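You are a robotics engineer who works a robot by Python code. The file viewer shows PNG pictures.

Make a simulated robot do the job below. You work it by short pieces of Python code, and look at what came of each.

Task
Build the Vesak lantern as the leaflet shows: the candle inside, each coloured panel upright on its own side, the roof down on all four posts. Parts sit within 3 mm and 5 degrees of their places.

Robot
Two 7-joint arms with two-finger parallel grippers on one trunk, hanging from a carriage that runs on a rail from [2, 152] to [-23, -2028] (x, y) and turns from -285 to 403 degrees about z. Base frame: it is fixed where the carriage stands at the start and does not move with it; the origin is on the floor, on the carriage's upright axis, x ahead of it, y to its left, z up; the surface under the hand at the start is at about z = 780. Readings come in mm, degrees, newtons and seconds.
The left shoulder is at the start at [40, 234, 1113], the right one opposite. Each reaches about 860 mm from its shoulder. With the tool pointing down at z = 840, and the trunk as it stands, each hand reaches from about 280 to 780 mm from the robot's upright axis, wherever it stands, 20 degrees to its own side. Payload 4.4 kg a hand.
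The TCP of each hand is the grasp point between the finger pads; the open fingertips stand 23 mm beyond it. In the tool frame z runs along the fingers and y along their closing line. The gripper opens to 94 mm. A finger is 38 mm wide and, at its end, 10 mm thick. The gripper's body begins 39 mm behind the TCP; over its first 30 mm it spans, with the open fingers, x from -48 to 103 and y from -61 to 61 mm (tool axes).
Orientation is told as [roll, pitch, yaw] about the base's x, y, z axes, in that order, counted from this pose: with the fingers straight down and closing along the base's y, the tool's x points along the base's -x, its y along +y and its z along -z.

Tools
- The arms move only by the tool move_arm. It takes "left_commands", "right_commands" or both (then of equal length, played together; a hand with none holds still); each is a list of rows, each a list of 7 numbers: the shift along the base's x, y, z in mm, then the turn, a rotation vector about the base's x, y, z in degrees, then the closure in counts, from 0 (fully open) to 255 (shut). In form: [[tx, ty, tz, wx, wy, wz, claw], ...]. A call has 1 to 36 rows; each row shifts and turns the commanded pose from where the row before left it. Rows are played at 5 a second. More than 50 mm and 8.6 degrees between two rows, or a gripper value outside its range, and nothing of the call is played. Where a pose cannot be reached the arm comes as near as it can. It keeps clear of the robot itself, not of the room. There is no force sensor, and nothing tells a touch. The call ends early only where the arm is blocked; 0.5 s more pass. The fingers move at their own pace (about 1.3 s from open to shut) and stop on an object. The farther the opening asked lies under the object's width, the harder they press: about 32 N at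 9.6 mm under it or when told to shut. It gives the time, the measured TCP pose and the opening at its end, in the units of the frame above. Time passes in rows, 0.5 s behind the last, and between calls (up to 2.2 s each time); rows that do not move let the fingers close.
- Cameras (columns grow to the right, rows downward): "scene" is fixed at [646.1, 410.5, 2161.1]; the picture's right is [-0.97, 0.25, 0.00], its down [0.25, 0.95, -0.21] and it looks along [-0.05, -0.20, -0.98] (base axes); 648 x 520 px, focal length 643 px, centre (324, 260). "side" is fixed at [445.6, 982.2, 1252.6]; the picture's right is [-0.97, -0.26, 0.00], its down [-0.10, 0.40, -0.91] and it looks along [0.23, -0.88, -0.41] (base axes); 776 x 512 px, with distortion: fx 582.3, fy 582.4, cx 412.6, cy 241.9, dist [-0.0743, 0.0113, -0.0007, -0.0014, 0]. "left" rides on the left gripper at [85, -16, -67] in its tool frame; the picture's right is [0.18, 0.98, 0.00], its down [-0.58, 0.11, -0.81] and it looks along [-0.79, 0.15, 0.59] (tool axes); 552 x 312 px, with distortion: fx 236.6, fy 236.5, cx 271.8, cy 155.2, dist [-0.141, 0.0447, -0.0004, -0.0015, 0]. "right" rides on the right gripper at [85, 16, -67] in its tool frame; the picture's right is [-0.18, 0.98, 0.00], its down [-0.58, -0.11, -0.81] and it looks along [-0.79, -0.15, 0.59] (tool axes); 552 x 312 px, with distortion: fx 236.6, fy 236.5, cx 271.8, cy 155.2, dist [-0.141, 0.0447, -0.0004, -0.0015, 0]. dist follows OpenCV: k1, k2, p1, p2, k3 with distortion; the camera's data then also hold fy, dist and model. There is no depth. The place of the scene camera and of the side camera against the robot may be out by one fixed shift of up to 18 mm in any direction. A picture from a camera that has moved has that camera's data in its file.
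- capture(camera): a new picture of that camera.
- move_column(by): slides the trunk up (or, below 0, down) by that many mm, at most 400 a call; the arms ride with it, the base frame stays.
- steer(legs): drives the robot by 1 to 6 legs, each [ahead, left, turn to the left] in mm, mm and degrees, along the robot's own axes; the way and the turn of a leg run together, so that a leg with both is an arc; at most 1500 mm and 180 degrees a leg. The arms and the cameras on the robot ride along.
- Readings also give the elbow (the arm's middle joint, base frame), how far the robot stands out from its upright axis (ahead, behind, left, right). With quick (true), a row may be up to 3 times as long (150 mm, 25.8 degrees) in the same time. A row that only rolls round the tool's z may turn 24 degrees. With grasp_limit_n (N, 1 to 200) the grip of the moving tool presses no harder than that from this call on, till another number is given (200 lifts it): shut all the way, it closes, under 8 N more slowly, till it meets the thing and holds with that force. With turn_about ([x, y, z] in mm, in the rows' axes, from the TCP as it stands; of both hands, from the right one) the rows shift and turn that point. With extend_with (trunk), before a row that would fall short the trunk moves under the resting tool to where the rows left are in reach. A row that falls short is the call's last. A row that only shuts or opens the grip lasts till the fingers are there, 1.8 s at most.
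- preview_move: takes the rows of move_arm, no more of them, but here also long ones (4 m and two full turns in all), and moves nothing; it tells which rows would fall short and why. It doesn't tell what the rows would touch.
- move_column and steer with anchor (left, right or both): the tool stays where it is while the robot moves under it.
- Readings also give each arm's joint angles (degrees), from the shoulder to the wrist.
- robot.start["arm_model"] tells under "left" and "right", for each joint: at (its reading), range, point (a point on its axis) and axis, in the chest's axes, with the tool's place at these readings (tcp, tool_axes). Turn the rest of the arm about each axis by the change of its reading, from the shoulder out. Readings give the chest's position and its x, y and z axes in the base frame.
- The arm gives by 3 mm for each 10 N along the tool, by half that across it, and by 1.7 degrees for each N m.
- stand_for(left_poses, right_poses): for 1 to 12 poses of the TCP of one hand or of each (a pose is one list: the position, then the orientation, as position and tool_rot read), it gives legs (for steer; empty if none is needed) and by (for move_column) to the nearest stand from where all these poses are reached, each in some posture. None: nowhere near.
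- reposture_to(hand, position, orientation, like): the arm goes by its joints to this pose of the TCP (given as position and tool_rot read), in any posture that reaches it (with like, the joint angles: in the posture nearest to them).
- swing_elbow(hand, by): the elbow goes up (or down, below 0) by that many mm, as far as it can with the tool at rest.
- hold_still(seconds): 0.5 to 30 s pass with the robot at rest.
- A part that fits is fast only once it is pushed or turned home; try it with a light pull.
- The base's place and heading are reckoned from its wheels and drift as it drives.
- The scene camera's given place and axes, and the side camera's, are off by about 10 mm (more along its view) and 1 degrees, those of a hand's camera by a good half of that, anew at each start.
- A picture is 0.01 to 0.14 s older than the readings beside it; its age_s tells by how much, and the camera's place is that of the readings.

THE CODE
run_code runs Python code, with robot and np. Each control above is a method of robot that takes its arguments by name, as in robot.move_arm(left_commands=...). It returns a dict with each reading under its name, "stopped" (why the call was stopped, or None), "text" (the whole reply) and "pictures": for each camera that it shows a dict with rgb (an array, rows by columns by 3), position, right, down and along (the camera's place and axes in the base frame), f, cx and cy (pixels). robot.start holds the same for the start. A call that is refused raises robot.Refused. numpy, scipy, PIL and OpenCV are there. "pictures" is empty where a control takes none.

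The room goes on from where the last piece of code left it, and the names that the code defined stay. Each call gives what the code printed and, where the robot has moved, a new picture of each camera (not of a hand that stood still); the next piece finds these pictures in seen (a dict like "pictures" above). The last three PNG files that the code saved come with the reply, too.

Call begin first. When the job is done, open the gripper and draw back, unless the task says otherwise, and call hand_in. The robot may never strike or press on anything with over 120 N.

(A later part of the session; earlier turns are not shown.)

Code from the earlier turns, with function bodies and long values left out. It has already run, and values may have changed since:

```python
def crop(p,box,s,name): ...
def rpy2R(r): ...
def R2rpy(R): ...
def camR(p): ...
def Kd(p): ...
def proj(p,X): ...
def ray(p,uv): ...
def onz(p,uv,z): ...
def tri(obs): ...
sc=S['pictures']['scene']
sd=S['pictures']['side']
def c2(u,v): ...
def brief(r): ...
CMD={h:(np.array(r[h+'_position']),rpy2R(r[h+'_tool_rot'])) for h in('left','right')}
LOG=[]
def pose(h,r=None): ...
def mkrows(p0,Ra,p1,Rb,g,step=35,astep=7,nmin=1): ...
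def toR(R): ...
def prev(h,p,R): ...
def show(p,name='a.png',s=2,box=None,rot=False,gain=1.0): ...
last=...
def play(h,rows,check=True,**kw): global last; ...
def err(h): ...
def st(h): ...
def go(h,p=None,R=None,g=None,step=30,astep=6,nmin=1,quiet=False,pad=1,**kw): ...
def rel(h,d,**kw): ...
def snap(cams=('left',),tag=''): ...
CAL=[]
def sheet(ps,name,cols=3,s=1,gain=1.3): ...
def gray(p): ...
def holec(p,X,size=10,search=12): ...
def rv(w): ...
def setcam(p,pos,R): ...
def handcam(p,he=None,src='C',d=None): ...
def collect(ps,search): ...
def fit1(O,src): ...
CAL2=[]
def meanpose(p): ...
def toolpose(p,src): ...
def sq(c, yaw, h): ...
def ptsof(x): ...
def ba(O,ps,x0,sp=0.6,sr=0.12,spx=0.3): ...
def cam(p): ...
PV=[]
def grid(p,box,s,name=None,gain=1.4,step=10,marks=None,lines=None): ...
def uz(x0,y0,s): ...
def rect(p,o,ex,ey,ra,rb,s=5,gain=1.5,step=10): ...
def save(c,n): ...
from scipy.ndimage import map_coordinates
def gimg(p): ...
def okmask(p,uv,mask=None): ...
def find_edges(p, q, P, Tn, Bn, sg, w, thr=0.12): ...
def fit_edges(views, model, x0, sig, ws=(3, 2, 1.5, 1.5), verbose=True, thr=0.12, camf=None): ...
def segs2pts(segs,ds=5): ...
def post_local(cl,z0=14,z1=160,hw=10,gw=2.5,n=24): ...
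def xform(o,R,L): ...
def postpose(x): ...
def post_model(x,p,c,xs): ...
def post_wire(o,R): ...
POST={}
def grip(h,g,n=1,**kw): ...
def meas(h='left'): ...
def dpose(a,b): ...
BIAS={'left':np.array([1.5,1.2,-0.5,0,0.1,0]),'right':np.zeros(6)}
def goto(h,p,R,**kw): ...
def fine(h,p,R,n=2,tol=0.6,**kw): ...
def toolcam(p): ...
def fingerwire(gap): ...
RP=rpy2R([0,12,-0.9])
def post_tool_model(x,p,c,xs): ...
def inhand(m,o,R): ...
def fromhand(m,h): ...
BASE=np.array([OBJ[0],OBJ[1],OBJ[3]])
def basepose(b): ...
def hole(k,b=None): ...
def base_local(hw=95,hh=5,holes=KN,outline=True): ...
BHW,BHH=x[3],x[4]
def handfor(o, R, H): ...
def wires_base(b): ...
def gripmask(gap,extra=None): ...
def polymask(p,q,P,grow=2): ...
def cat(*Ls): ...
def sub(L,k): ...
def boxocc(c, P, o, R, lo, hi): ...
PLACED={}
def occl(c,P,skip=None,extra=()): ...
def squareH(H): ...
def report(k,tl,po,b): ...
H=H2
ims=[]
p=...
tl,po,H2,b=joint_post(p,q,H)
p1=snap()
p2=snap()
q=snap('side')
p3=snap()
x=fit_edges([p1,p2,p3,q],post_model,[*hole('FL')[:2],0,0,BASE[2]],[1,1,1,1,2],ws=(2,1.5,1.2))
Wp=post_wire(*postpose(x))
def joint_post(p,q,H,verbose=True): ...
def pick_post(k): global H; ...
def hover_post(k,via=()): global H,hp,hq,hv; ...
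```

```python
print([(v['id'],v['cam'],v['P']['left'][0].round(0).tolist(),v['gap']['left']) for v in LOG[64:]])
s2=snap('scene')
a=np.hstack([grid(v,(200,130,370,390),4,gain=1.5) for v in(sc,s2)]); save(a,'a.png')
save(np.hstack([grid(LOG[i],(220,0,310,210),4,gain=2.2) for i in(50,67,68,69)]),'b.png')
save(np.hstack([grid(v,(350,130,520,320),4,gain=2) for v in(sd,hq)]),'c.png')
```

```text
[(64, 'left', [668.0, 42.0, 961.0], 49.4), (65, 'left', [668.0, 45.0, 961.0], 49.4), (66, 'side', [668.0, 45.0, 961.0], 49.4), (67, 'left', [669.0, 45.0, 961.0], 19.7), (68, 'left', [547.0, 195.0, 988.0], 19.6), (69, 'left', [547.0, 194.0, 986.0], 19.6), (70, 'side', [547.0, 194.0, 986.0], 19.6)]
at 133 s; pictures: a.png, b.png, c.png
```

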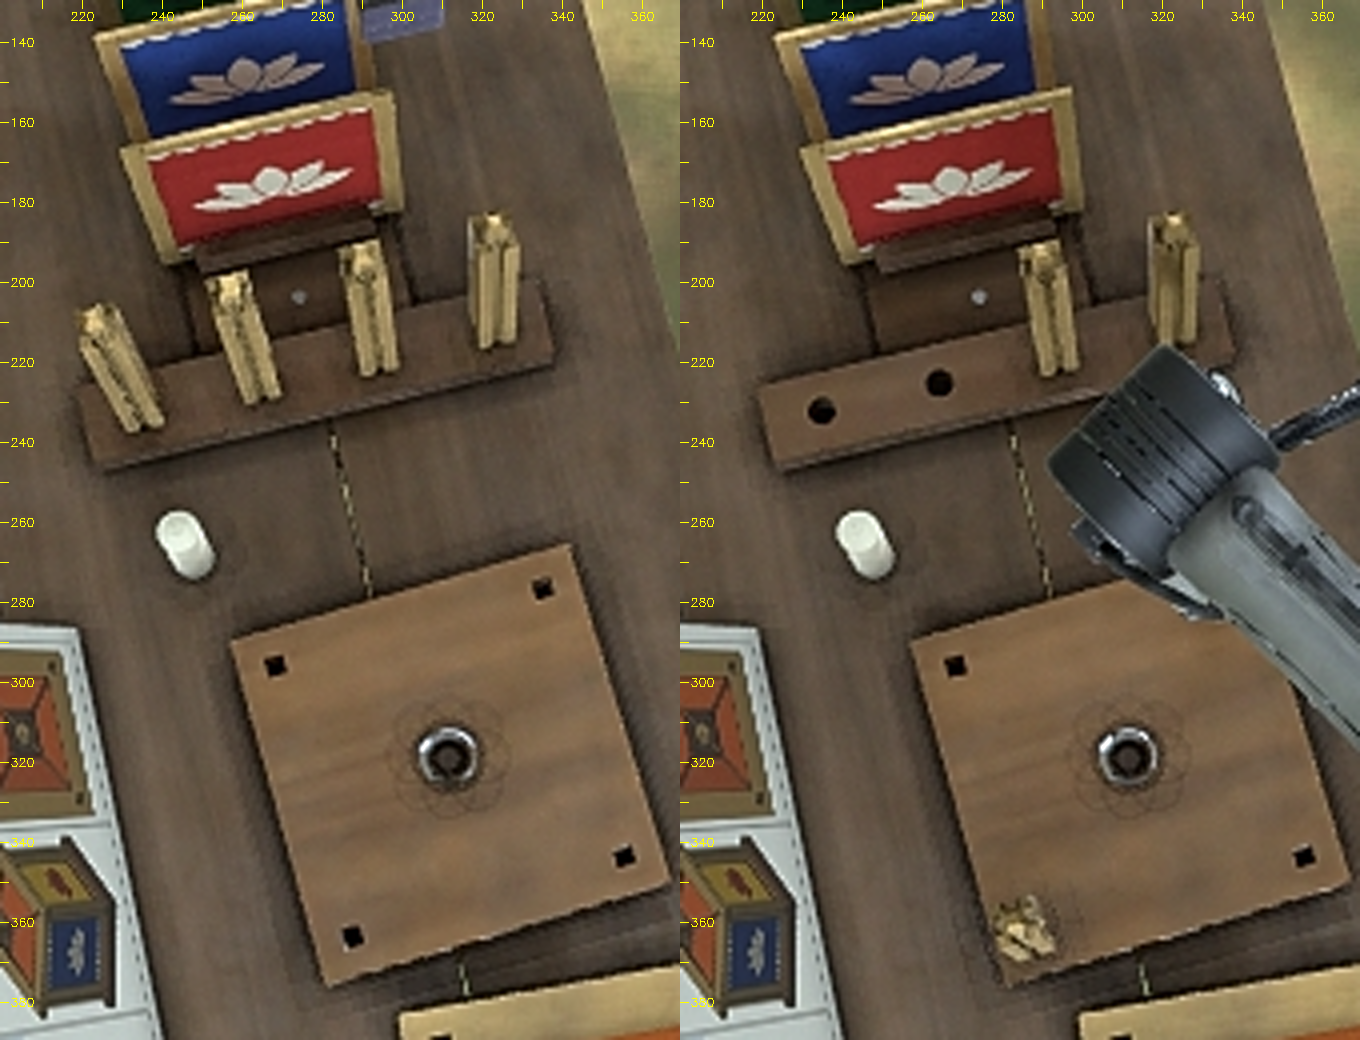

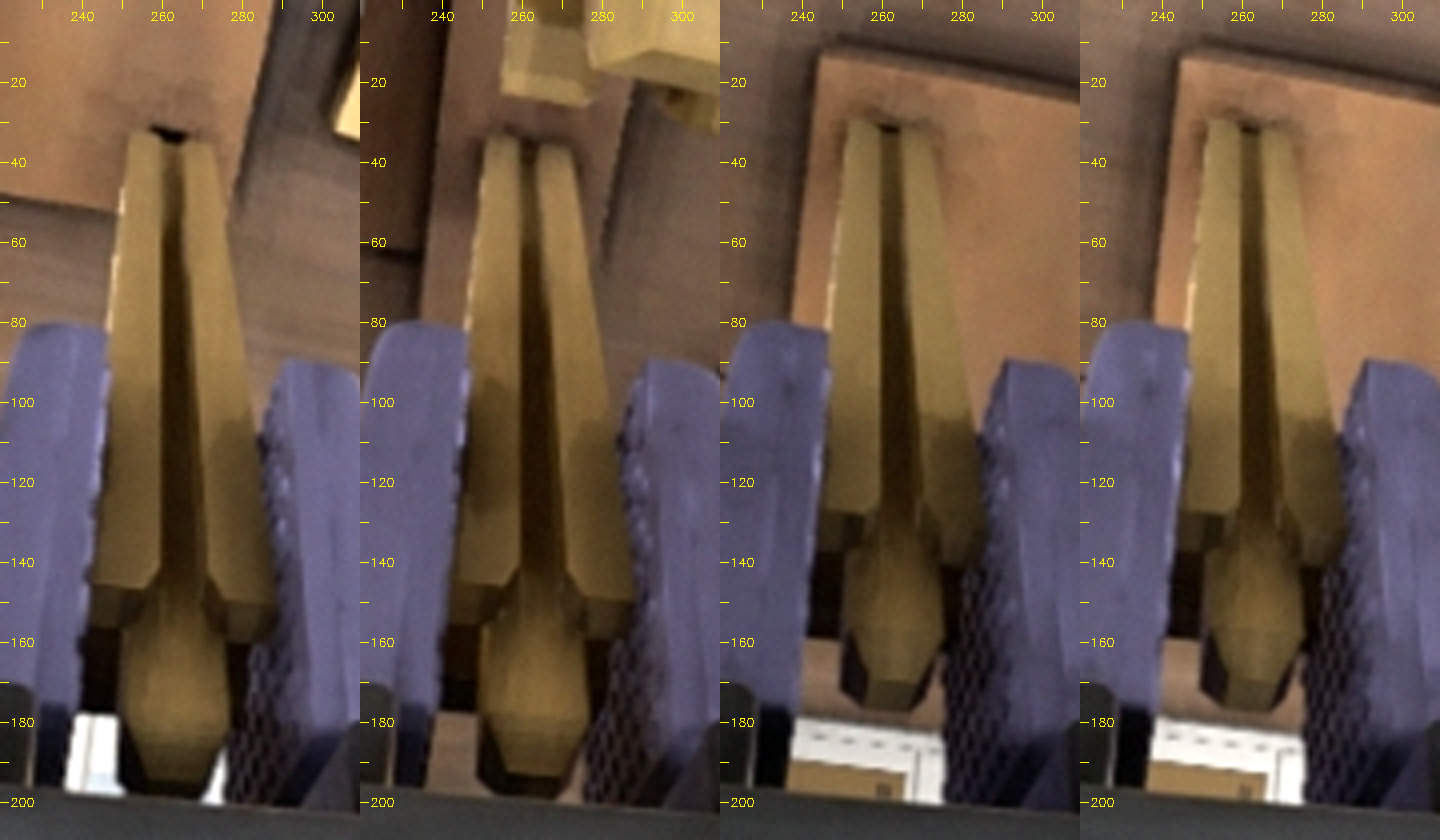

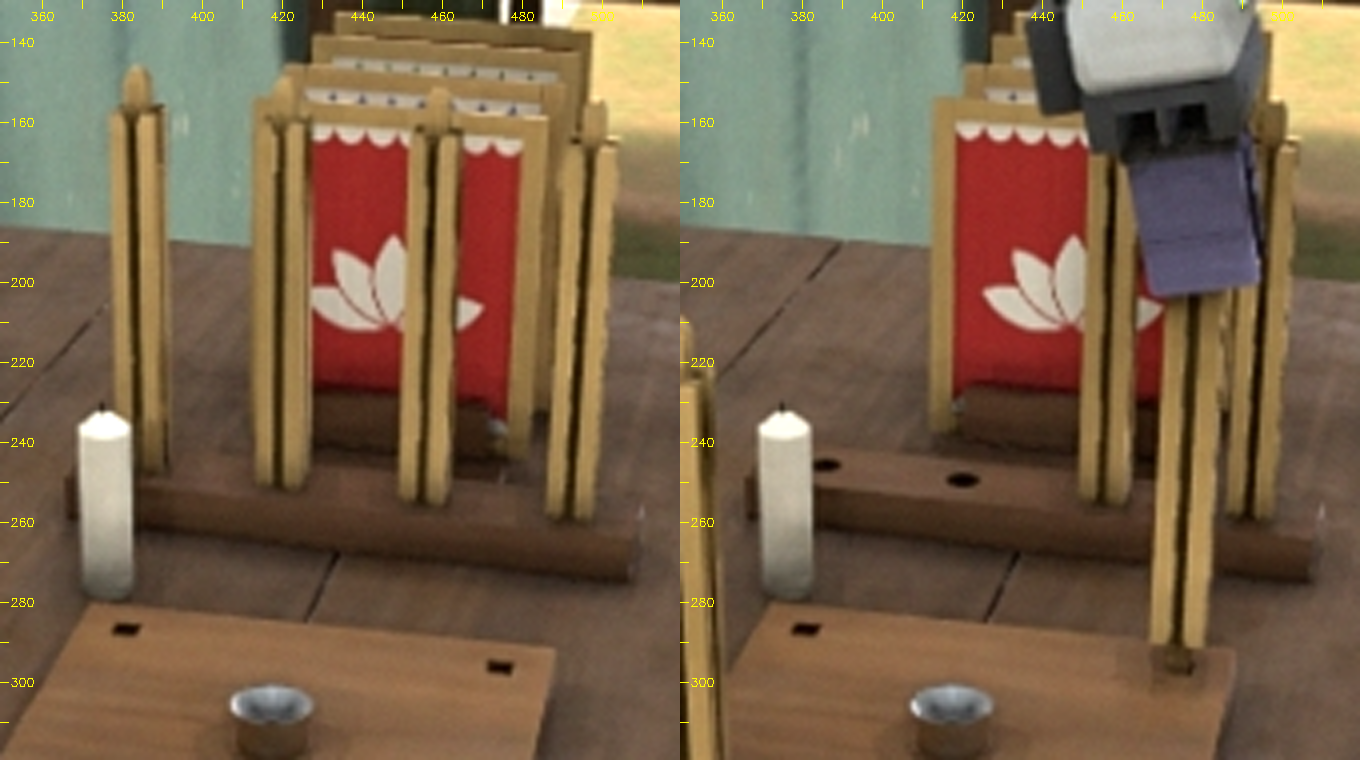

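```python
def slip_of(p,H):
    # shift of the post along its axis in the hand, from the top ends of the two near rails
    tc=toolcam(p); o,R=H; g=gimg(p); ds=np.arange(-8,22,0.1); sc_=[]
    for d in ds:
        P=np.array([[-10,s_*y,170-d] for s_ in(-1,1) for y in(5.5,7,8.5)])
        a=proj(tc,(P+[0,0,-.7])@R.T+o); b=proj(tc,(P+[0,0,.7])@R.T+o)
        sc_.append((map_coordinates(g,[a[:,1],a[:,0]],order=1)-map_coordinates(g,[b[:,1],b[:,0]],order=1)).mean())
    i=int(np.argmax(sc_)); return ds[i],sc_[i]
print([slip_of(LOG[i],H) for i in(50,67,68,69)])
d=slip_of(hp,H)[0]-slip_of(LOG[67],H)[0]; print('slip',d)
H=(H[0]-d*H[1][:,2],H[1])
tl,po,H,b=joint_post(hp,hq,H); hv=report('NR',tl,po,b)
def seat_post(k):
    global H
    e,w=hv; d=-(rv([0,0,BASE[2]])@e); depth=e[2]+18
    rel('left',[d[0]*.8,d[1]*.8,-2],step=3,quiet=True); done=2
    ims=[]
    while done<depth+3-0.01:
        dz=min(5,depth+3-done); rel('left',[0,0,-dz],step=2.5,quiet=True); done+=dz
        p,m=meas(); z=fromhand(m,H)[0][2]; lag=m[0][2]-CMD['left'][0][2]-BIAS['left'][2]
        print('shoulder z %.1f lag %.1f slip %.1f'%(z,lag,slip_of(p,H)[0]))
        if lag>4.5: break
    q=snap('side'); tl,po,H2,b=joint_post(p,q,H); report(k,tl,po,b)
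    u=proj(cam(q),hole(k))[0].astype(int)
    save(np.hstack([grid(q,(u[0]-30,u[1]-50,u[0]+30,u[1]+25),9,gain=2),grid(q,(u[0]-30,u[1]-50,u[0]+30,u[1]+25),9,lines=[proj(cam(q),L) for L in post_wire(hole(k),rv([0,0,BASE[2]]))],gain=2)]),'a.png')
seat_post('NR')
```

```text
[(np.float64(-1.9000000000000217), np.float64(1.0359480549565219)), (np.float64(-1.3000000000000238), np.float64(0.9934597846815901)), (np.float64(10.899999999999935), np.float64(0.6173874209190225)), (np.float64(10.799999999999933), np.float64(0.6080920481865962))]
slip 12.099999999999957
fit [  0.19  -0.1   -0.11  -0.11  -0.01  -0.07   0.07   0.01  -0.01   0.06  -0.03 619.5  271.02   1.78] +- [0.34 0.42 0.4  0.12 0.11 0.09 0.37 0.11 0.07 0.22 0.19 0.1  0.15 0.04] [(69, 138, 0.09, 0.06), (70, 141, 0.18, 0.16)]
tip-hole [ 0.97 -0.61 -4.68] rot [-0.25 -0.19 -1.4 ] base [619.5  271.02   1.78]
shoulder z 807.3 lag -1.2 slip -1.1
shoulder z 803.5 lag -0.1 slip -1.1
shoulder z 800.9 lag 1.7 slip -0.9
fit [  0.23   0.24   0.03   0.02  -0.01  -0.12   0.06   0.     0.05   0.08   0.03 619.59 271.     1.78] +- [0.34 0.4  0.36 0.11 0.11 0.09 0.36 0.11 0.07 0.22 0.19 0.11 0.14 0.05] [(74, 138, 0.1, 0.05), (75, 144, 0.17, 0.12)]
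tip-hole [ -0.03  -0.   -19.05] rot [-0.03 -0.07 -1.02] base [619.59 271.     1.78]
at 135 s; pictures: scene, left, side, a.png
```

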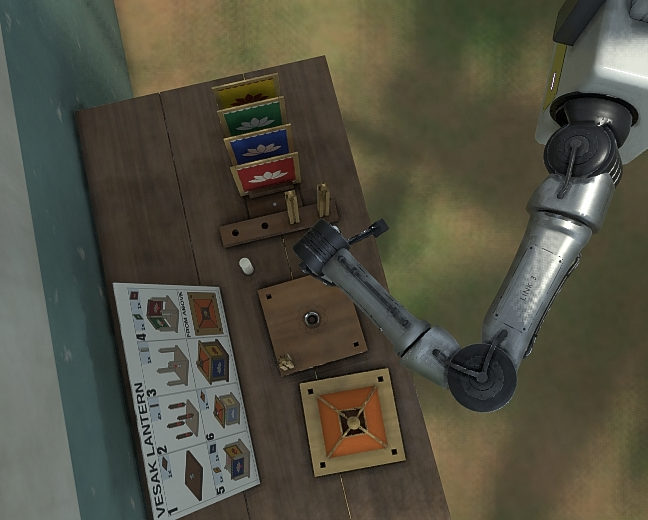

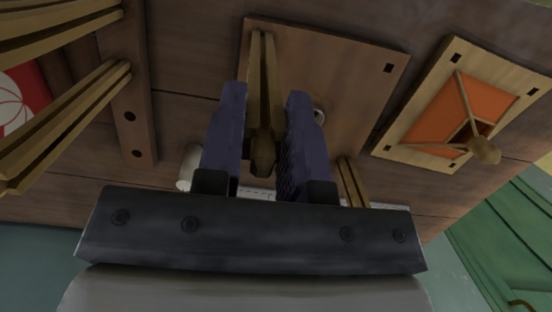

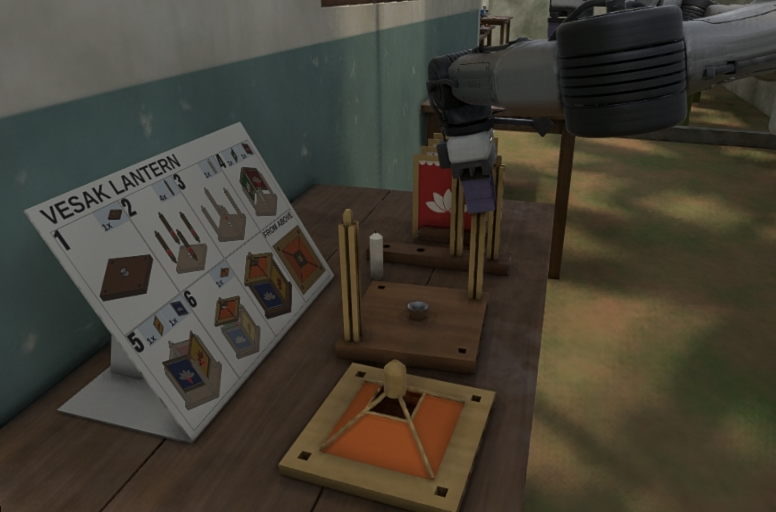

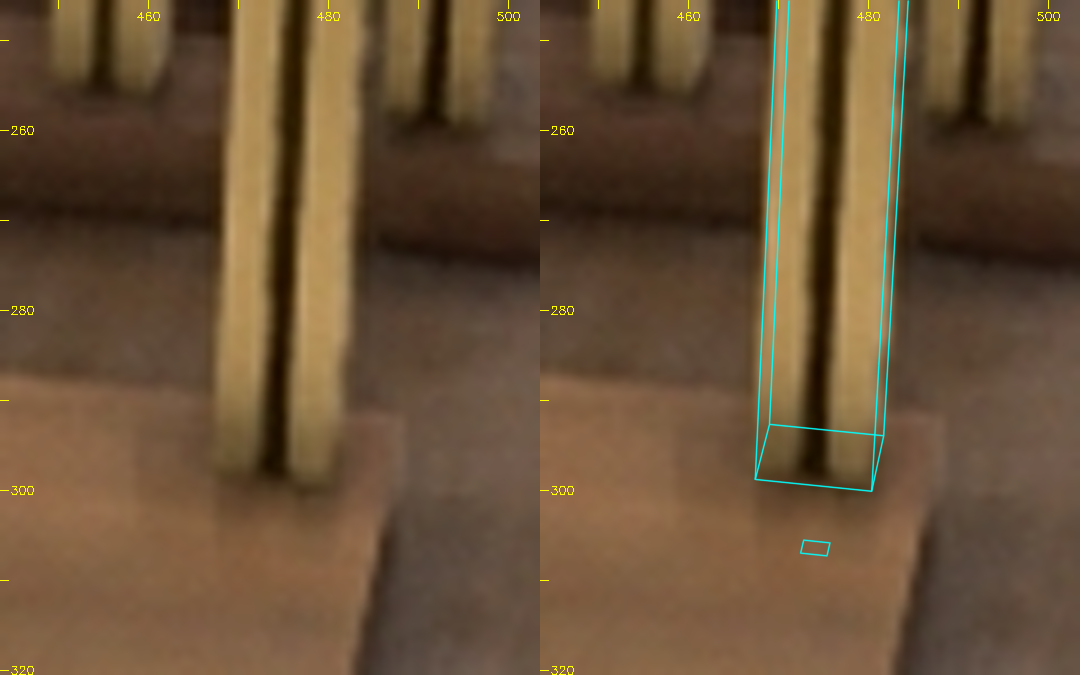

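```python
def release_post(k):
    rel('left',[0,0,1.5],step=3,quiet=True)
    grip('left',190); grip('left',120)
    p1=snap(); p1['mask']=gripmask(50)
    go('left',[*CMD['left'][0][:2],1050],step=15,quiet=True)
    p2=snap(); p2['mask']=gripmask(50); q=snap('side')
    x=fit_edges([p1,p2,q],post_model,[*hole(k)[:2],0,0,BASE[2]],[.5,.5,.7,.7,1],ws=(2,1.5,1.2)); print(hole(k))
    PLACED[k]=postpose(x)
release_post('NR')
def grasp_post(k):
    global H,s0
    x0=POST[k]
    goto('left',[x0[0],x0[1],1050],RP)
    p=fine('left',[x0[0],x0[1]+.2,960],RP,step=15,n=1); p['mask']=gripmask(50)
    for i in range(3):
        q=snap('side')
        x=fit_edges([p,q],post_tool_model,x0,[1,1,.2,.2,.5],ws=(2,1.5,1.2))
        m=toolpose(p,'M'); e=m[1].T@(postpose(x)[0]+postpose(x)[1]@[0,0,158]-m[0]); print('post in tool',e)
        assert np.abs(e).max()<3
        if abs(e[1])<0.4: break
        rel('left',[0,e[1]*.8,0],quiet=True); p=snap(); p['mask']=gripmask(50)
    grip('left',190); grip('left',255,2); assert 18.5<last['left_finger_gap']<21
    pg,mg=meas(); H=squareH(inhand(mg,*postpose(x))); s0=slip_of(pg,H)[0]; print('s0',s0,dpose(mg,CMD['left']))
def lift_watch(dzs):
    for dz in dzs:
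        rel('left',[0,0,dz],step=3,quiet=True); p,m=meas(); e=dpose(m,CMD['left']); sl=slip_of(p,H)[0]-s0
        print('z %.1f'%m[0][2],e,'slip %.1f'%sl)
        if e[2]<-4.5 or sl>2: return False
    return True
grasp_post('p2'); print(lift_watch([3,3,4,5,5,5]))
```

```text
gap 24.5
gap 49.5
fit [547.1  193.27  -0.16  -0.02   1.27] +- [0.21 0.11 0.06 0.13 0.35] [(76, 78, 0.17, 0.13), (77, 80, 0.19, 0.09), (78, 96, 0.2, 0.13)]
[546.88 193.64 802.  ]
at [602.4  44.1 960.9] [ 0.18 12.17 -0.6 ] off [-0.31 -0.6   0.89  0.17  0.16  0.26] n 1 J [ 67  57 -72  97  88 -94  68] gap 49.5
fit [602.74  44.3   -0.06   0.01  -0.71] +- [0.21 0.14 0.09 0.15 0.49] [(80, 87, 0.21, 0.16), (81, 85, 0.24, 0.19)]
post in tool [-0.52  0.32  0.8 ]
gap 24.5
gap 19.6
s0 -0.400000000000027 [ 1.13  1.11 -0.24  0.16  0.39  0.05]
z 963.6 [ 0.68  1.84 -0.81  0.05  0.35  0.08] slip -0.1
z 967.5 [0.94 1.42 0.07 0.1  0.35 0.08] slip -0.1
z 970.7 [ 0.79  1.24 -0.76  0.14  0.36  0.02] slip 0.0
z 975.3 [ 1.74  1.31 -1.12  0.21  0.39  0.04] slip 0.0
z 981.2 [ 1.53  1.05 -0.31  0.05  0.3   0.08] slip -0.1
z 986.7 [1.74 0.91 0.2  0.13 0.31 0.1 ] slip -0.1
True
at 149 s; pictures: scene, left, side
```

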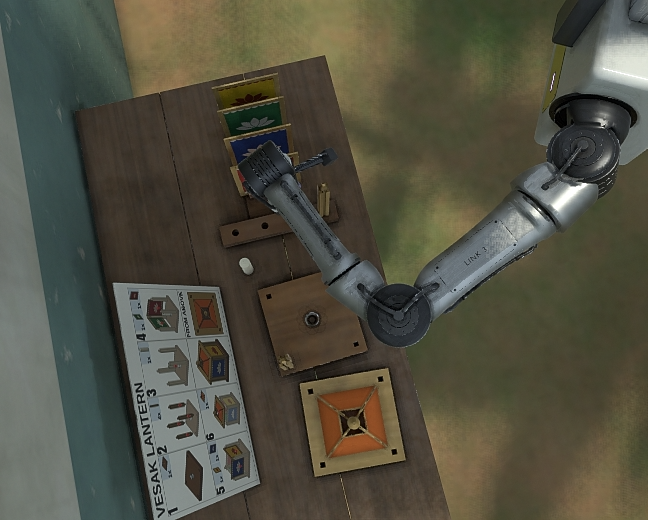

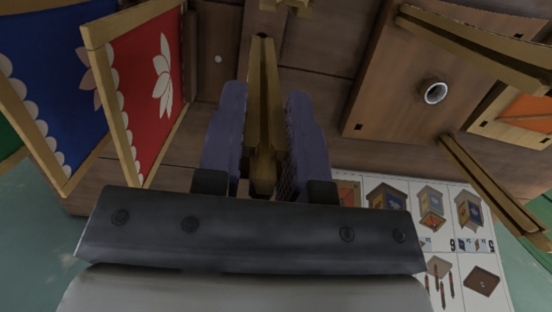

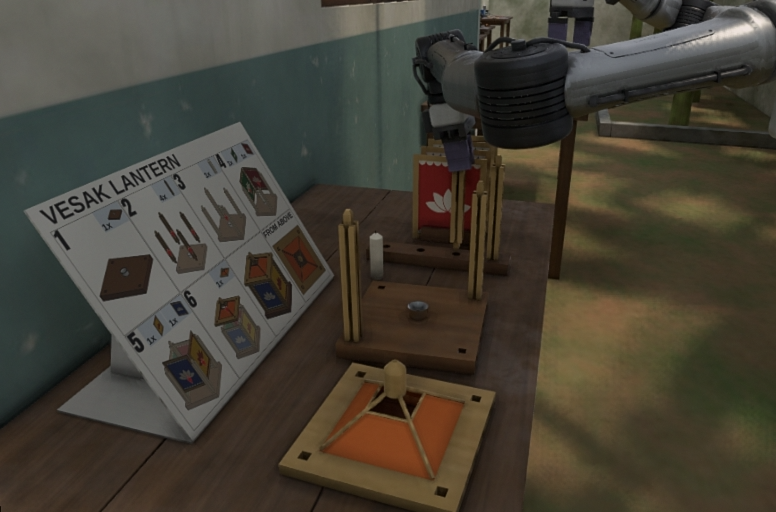

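```python
def hover_post(k,via=()):
    global H,hp,hq,hv,s0
    tp,tR=handfor(hole(k)+[0,0,107],rv([0,0,BASE[2]]),H)
    goto('left',[*toolpose(LOG[-1] if LOG[-1]['cam']=='left' else LOG[-2],'M')[0][:2],tp[2]],CMD['left'][1],step=15)
    for v in via: goto('left',[*v,tp[2]],tR,step=25)
    goto('left',tp,tR,step=25)
    p=snap(); d=slip_of(p,H)[0]-s0; print('slip',d); assert abs(d)<1.5
    tp,tR=handfor(hole(k)+[0,0,26],rv([0,0,BASE[2]]),H)
    hp=fine('left',tp,tR,step=15,n=1); hq=snap('side')
    tl,po,H,b=joint_post(hp,hq,H); hv=report(k,tl,po,b)
    Wp=post_wire(*po)+wires_base(b); u=proj(cam(hq),hole(k))[0].astype(int)
    a=grid(hp,(150,0,380,180),4,lines=[proj(cam(hp),L) for L in Wp],gain=2)
    b_=grid(hq,(u[0]-40,u[1]-90,u[0]+40,u[1]+30),6,lines=[proj(cam(hq),L) for L in Wp],gain=2)
    save(np.hstack([a,b_]),'a.png')
hover_post('NL',via=[(620,140),(615,290)])
```

```text
slip -0.09999999999999964
at [542.2 343.3 987.2] [-0.26 12.02  1.72] off [ 0.58 -0.2   0.01 -0.25 -0.21 -0.01] n 0 J [ 63 100 -79 109  97 -83  40] gap 19.6
fit [ -0.35  -0.16   0.13  -0.06   0.03  -0.04  -0.22   0.3   -0.11  -0.05  -0.04 619.64 271.04   1.79] +- [0.34 0.44 0.42 0.11 0.11 0.09 0.43 0.13 0.09 0.25 0.21 0.13 0.17 0.05] [(90, 115, 0.09, 0.04), (91, 137, 0.19, 0.14)]
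tip-hole [ 0.55 -1.48  8.15] rot [-0.42 -0.23 -0.09] base [619.64 271.04   1.79]
at 157 s; pictures: scene, left, side, a.png
```

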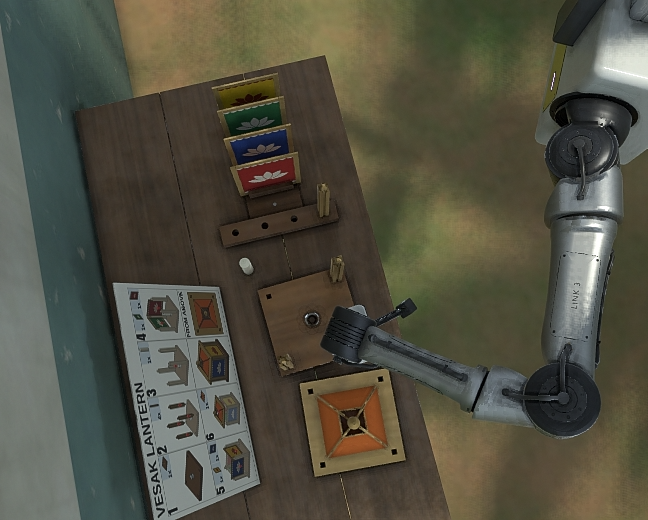

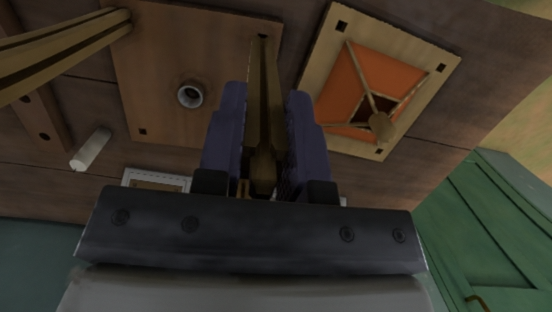

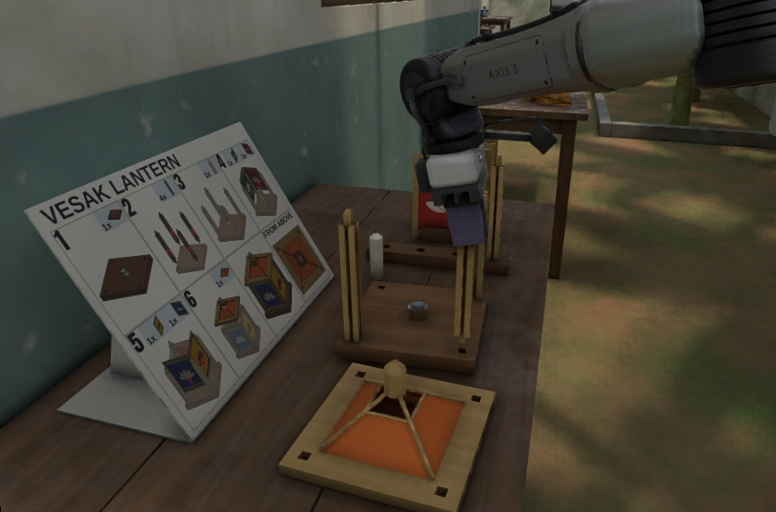

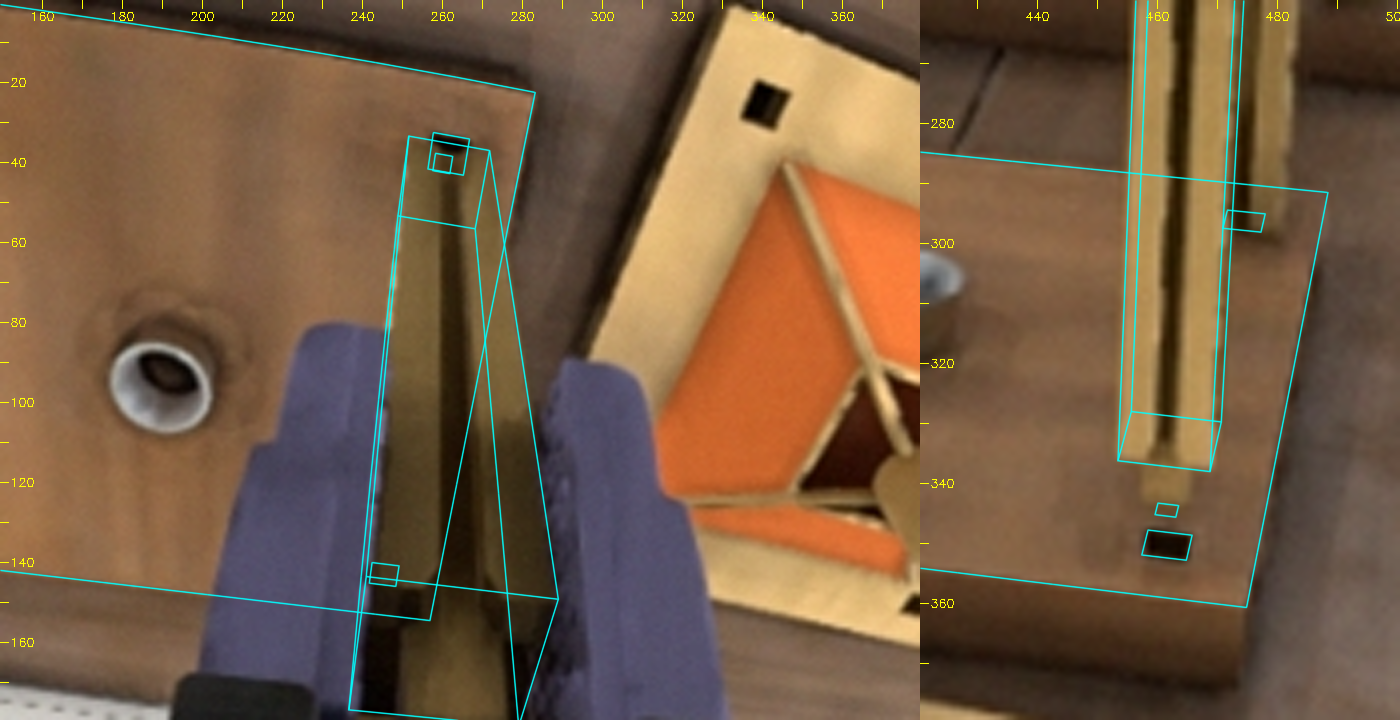

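```python
def realign(k):
    global hp,hq,hv,H
    e,w=hv; w=np.array([w[0],w[1],0])*0.9; d=-(rv([0,0,BASE[2]])@e)
    d=d-np.cross(np.radians(-w),[0,0,-176]); d[2]=0
    go('left',CMD['left'][0]+d*0.9,rv(-w)@CMD['left'][1],quiet=True)
    hp=snap(); hq=snap('side'); tl,po,H,b=joint_post(hp,hq,H,verbose=False); hv=report(k,tl,po,b)
realign('NL')
assert np.abs(hv[0][:2]).max()<1.3
seat_post('NL')
```

```text
tip-hole [-0.58 -0.16  7.99] rot [-0.31  0.25 -1.06] base [619.65 271.07   1.78]
shoulder z 820.7 lag -0.3 slip -0.6
shoulder z 816.0 lag -0.0 slip -0.8
shoulder z 811.3 lag 0.3 slip -0.8
shoulder z 805.7 lag -0.3 slip -0.8
shoulder z 801.1 lag 0.1 slip -0.8
shoulder z 801.0 lag 1.9 slip -0.8
fit [  0.25   0.1    0.41  -0.02  -0.08   0.05   0.01  -0.02   0.    -0.01  -0.02 619.63 271.06   1.78] +- [0.31 0.38 0.57 0.12 0.13 0.08 0.38 0.11 0.07 0.24 0.19 0.13 0.2  0.05] [(99, 134, 0.1, 0.07), (100, 130, 0.2, 0.16)]
tip-hole [ -0.5   -0.91 -18.62] rot [-0.29  0.18 -1.12] base [619.63 271.06   1.78]
at 162 s; pictures: scene, left, side, a.png
```

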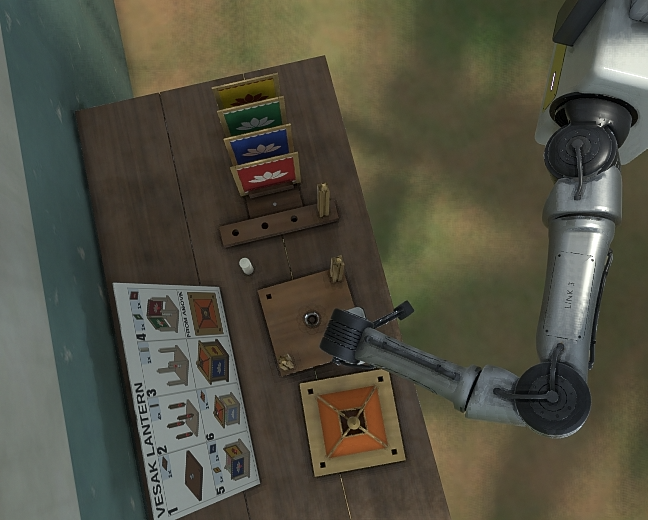

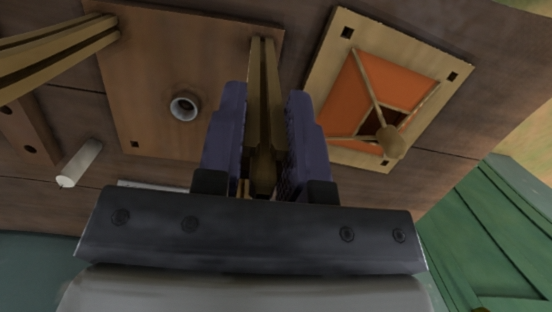

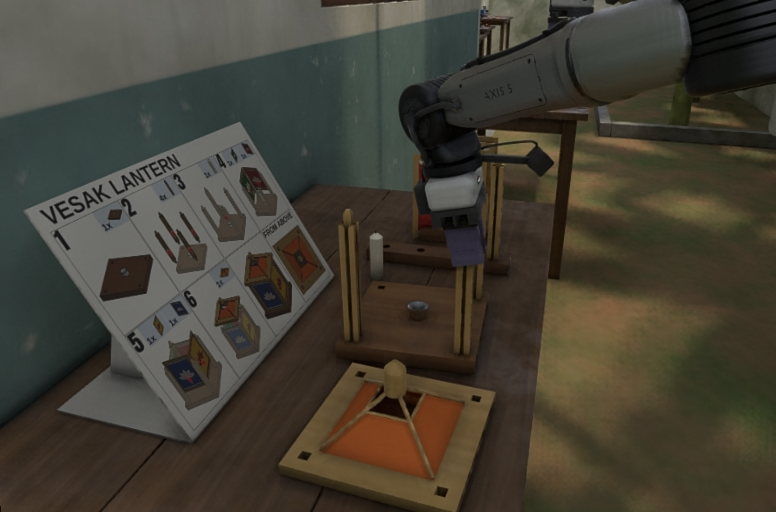

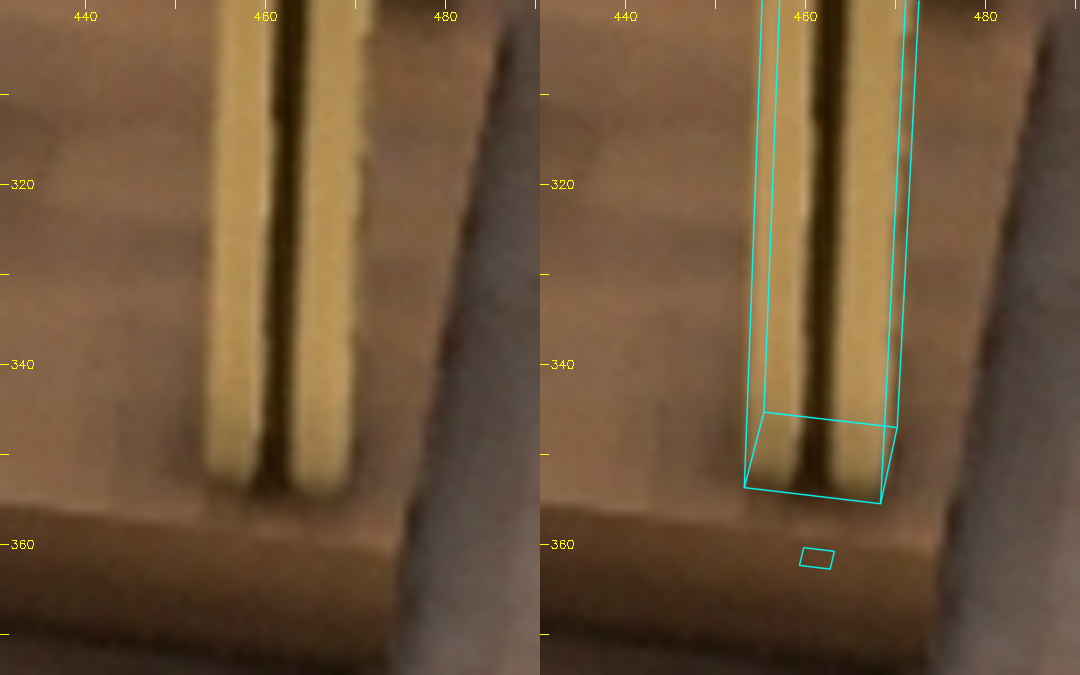

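```python
release_post('NL')
grasp_post('p1'); ok=lift_watch([3,3,4,5,5,5]); print(ok)
if ok: hover_post('FR',via=[(610,105),(680,150)]); realign('FR')
```

```text
gap 23.4
gap 49.5
fit [542.75 343.89  -0.31  -0.16   4.37] +- [0.22 0.17 0.08 0.13 0.55] [(101, 90, 0.29, 0.22), (102, 43, 0.7, -0.32), (103, 96, 0.28, 0.2)]
[542.23 343.57 802.  ]
at [536.3  45.3 959.7] [-0.02 12.02 -0.78] off [-0.44 -0.37 -0.27 -0.02  0.02  0.12] n 0 J [ 66  61 -74 111  89 -91  78] gap 49.5
fit [536.7   45.19  -0.05  -0.14  -1.39] +- [0.23 0.12 0.07 0.17 0.28] [(104, 92, 0.13, 0.12), (105, 81, 0.21, 0.15)]
post in tool [ 0.08  0.05 -0.25]
gap 23.7
gap 19.5
s0 0.09999999999997122 [ 1.05  2.4  -1.39  0.1   0.05 -0.03]
z 963.6 [ 1.28  1.78 -0.27  0.07  0.11 -0.05] slip 0.0
z 966.3 [ 0.56  1.77 -0.53  0.06  0.12 -0.02] slip 0.1
z 970.1 [ 1.64  1.58 -0.76  0.09  0.02 -0.04] slip 0.1
z 974.7 [ 1.43  1.32 -1.11  0.11  0.02  0.01] slip 0.1
z 980.5 [ 0.37  1.98 -0.32  0.11  0.12 -0.02] slip 0.0
z 984.9 [ 0.89  2.03 -0.89  0.05  0.04 -0.08] slip 0.1
True
slip 0.0
at [696.5 198.4 984.9] [-0.12 12.18  1.61] off [ 0.13  0.1  -0.57 -0.12  0.12 -0.14] n 1 J [ 69  66 -71  78  90 -97  42] gap 19.5
fit [ -0.28  -0.11  -0.18  -0.06  -0.01  -0.03  -0.05   0.02  -0.18   0.17  -1.37 619.63 271.02   1.78] +- [0.39 0.4  0.43 0.12 0.11 0.13 0.4  0.12 0.07 0.23 0.49 0.13 0.17 0.05] [(115, 96, 0.09, 0.05), (116, 117, 0.17, 0.13)]
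tip-hole [-1.21 -1.16  7.26] rot [-0.37  0.28 -1.54] base [619.63 271.02   1.78]
tip-hole [0.22 0.56 8.5 ] rot [ 0.03 -0.18 -1.55] base [619.63 270.98   1.77]
at 185 s; pictures: scene, left, side, a.png
```

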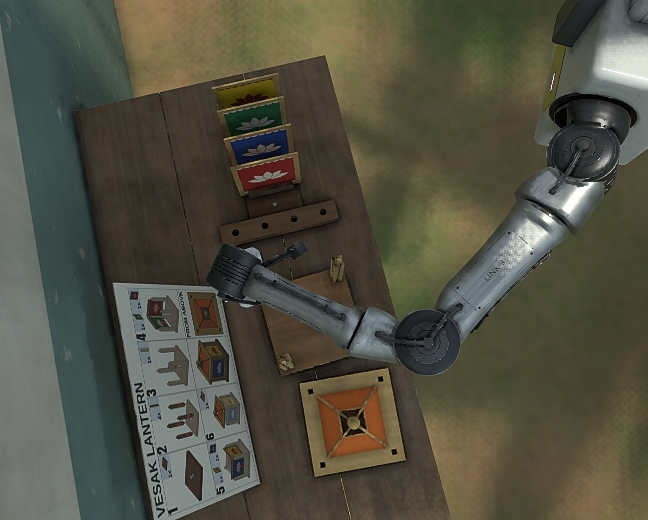

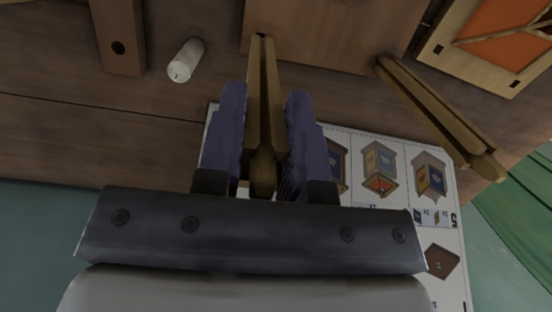

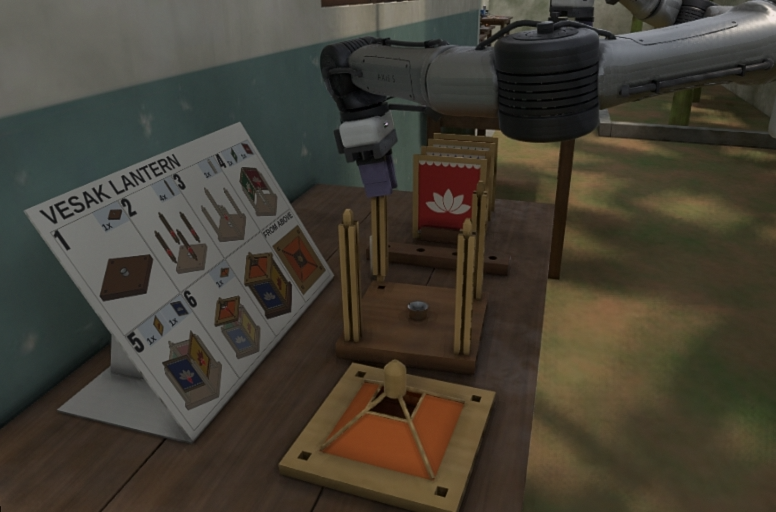

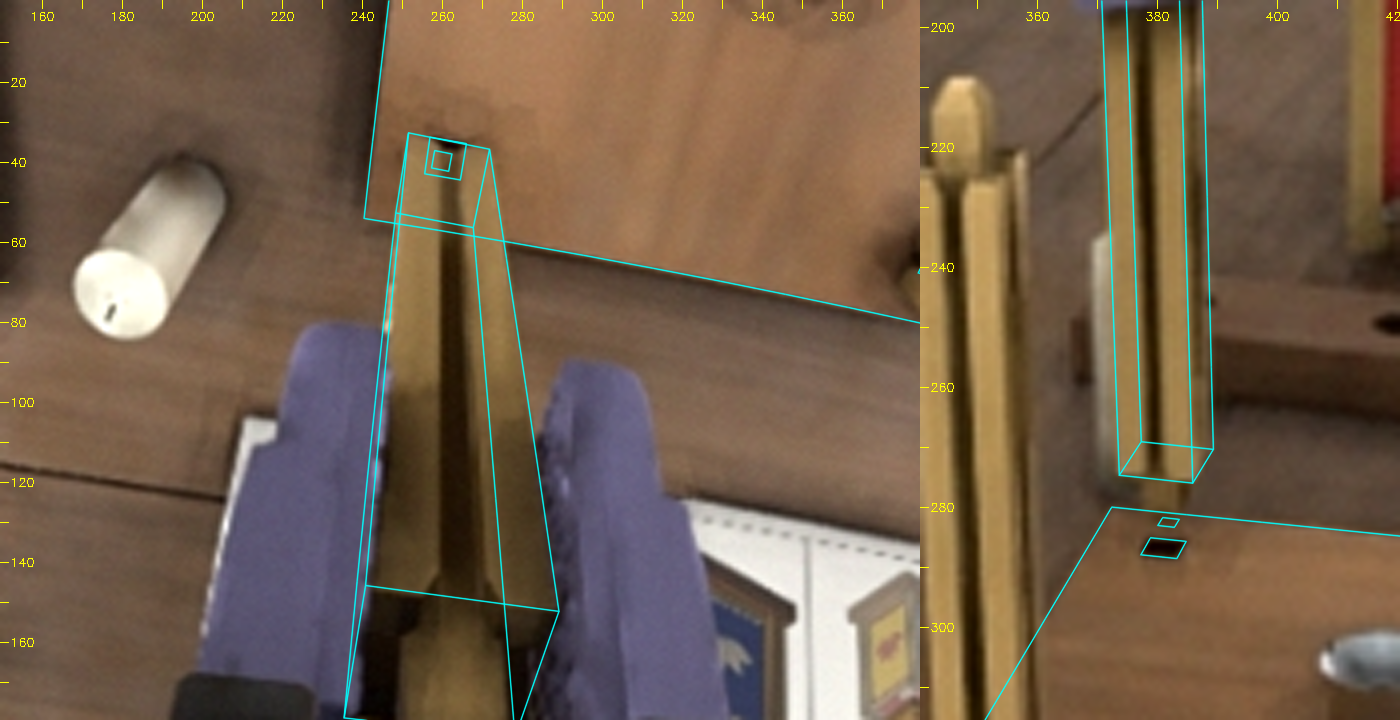

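```python
seat_post('FR')
```

```text
shoulder z 821.8 lag 1.2 slip 0.2
shoulder z 817.1 lag 1.5 slip 0.3
shoulder z 812.5 lag 1.9 slip 0.3
shoulder z 806.8 lag 1.2 slip 0.3
shoulder z 801.9 lag 1.3 slip 0.3
shoulder z 803.1 lag 5.0 slip 0.3
fit [ -0.71   0.14  -0.65  -0.    -0.    -0.04  -0.03   0.01   0.06  -0.     0.03 619.47 270.99   1.77] +- [0.43 0.37 0.53 0.12 0.13 0.13 0.4  0.11 0.07 0.23 0.19 0.13 0.15 0.05] [(124, 100, 0.09, 0.07), (125, 109, 0.26, 0.25)]
tip-hole [ -0.38  -0.2  -17.58] rot [-0.08  0.25 -1.49] base [619.47 270.99   1.77]
at 190 s; pictures: scene, left, side, a.png
```

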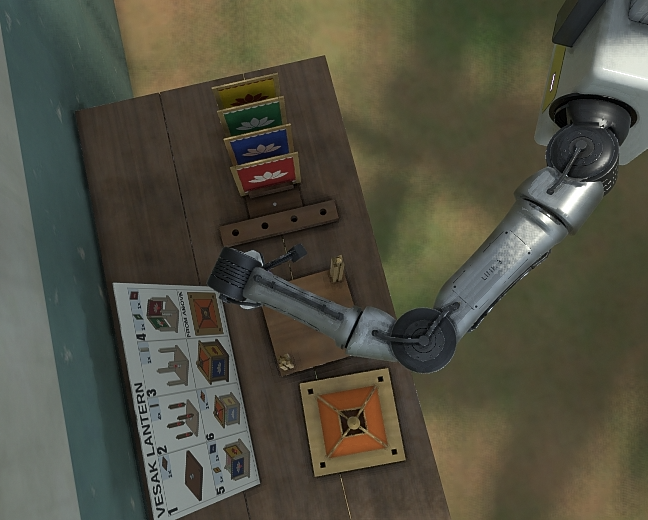

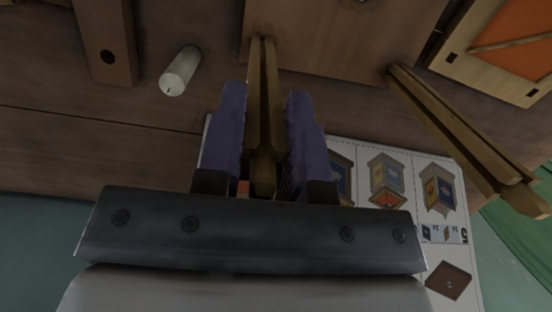

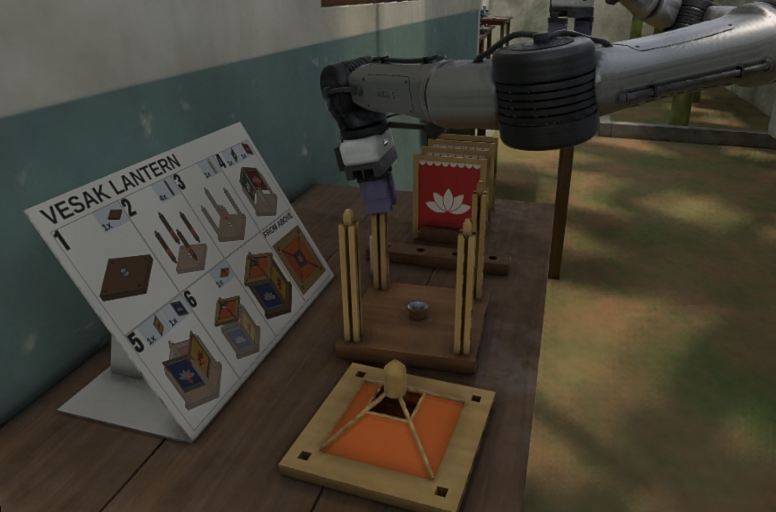

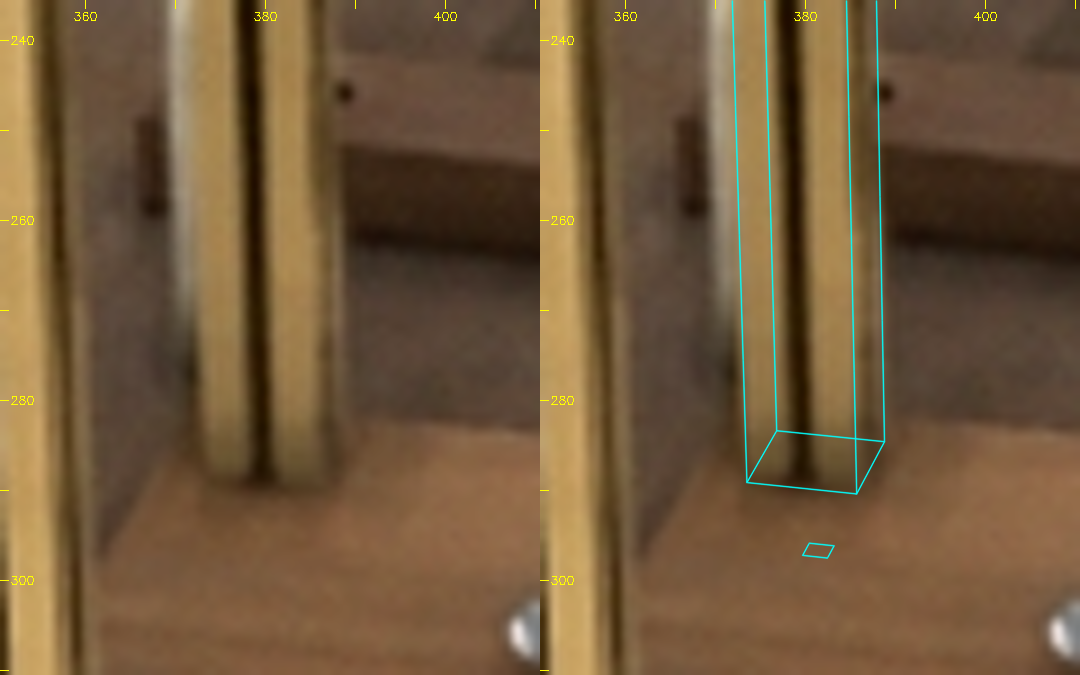

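```python
rel('left',[0,0,1.5],quiet=True); release_post('FR')
def cyl_local(cl,r,z0,z1,n=12,sg=1):
    d=np.hypot(*cl[:2]); a0=np.arctan2(cl[1],cl[0]); da=np.arccos(min(1,r/d)); segs=[]
    for s_ in(-1,1):
        u=np.array([np.cos(a0+s_*da),np.sin(a0+s_*da),0]); segs.append((u*r+[0,0,z0],u*r+[0,0,z1],-u,sg,n))
    return segs2pts(segs)
def cand_model(x,p,c,xs):
    L=cyl_local(c-np.array([xs[0],xs[1],780]),x[2],25,70); return xform(np.array([x[0],x[1],780]),np.eye(3),L)
cv_=[CAL[10],CAL[11],PV[2],PV[3],PV[4],LOG[115],LOG[124],LOG[50],LOG[41],sd]
CAND=fit_edges(cv_,cand_model,[728.6,125.6,10],[2,2,2])
def ring(r,n=28):
    a=np.linspace(0,2*np.pi,n,endpoint=False); u=np.c_[np.cos(a),np.sin(a),0*a]; return u*r,np.c_[-u[:,1],u[:,0],0*a],-u,np.ones(n)
CUP=fit_edges([CAL[i] for i in(0,1,3,4,6,7,8,9,10,11)],lambda x,p,c,xs:xform(np.array(x[:3]),np.eye(3),ring(x[3])),[BASE[0],BASE[1],822,15],[1,1,5,3],ws=(4,3,2,1.5))
a=rect(PV[3],[CAND[0],CAND[1],0],[.83,.55,0],[0,0,1],(-30,30),(770,880),s=7)
b=rect(sd,[CAND[0],CAND[1],0],[1,.3,0],[0,0,1],(-30,30),(770,880),s=7)
c=rect(CAL2[5],[BASE[0],BASE[1],0],[0,1,0],[0,0,1],(-30,30),(770,880),s=7)
save(np.hstack([a,b,c]),'a.png')
save(np.hstack([rect(v,[BASE[0],BASE[1],CUP[2]],[1,0,0],[0,1,0],(-25,25),(-25,25),s=9) for v in(CAL2[0],CAL2[9],CAL[7])]),'b.png')
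```

```text
gap 23.5
gap 49.6
fit [696.86 198.48  -0.28  -0.04   1.07] +- [0.26 0.13 0.07 0.14 0.31] [(126, 93, 0.37, 0.28), (127, 86, 0.37, -0.09), (128, 90, 0.29, 0.24)]
[696.81 198.29 802.  ]
fit [726.86 125.65  11.11] +- [0.05 0.08 0.04] [(15, 24, 0.07, 0.07), (16, 24, 0.05, -0.01), (33, 24, 0.28, -0.1), (34, 24, 0.39, -0.19), (35, 21, 0.9, -0.65), (115, 23, 0.69, 0.49), (124, 24, 0.41, -0.03), (50, 23, 0.17, -0.01), (41, 22, 0.04, -0.03), (None, 24, 0.17, 0.05)]
fit [619.56 270.95 818.83  15.13] +- [0.06 0.06 0.09 0.04] [(5, 28, 0.11, -0.1), (6, 28, 0.18, -0.18), (8, 28, 0.15, -0.15), (9, 28, 0.1, 0.02), (11, 28, 0.16, 0.16), (12, 28, 0.3, 0.04), (13, 28, 0.16, 0.16), (14, 28, 0.12, 0.12), (15, 28, 0.15, 0.15), (16, 28, 0.19, -0.1)]
at 195 s; pictures: scene, left, side, a.png, b.png
```

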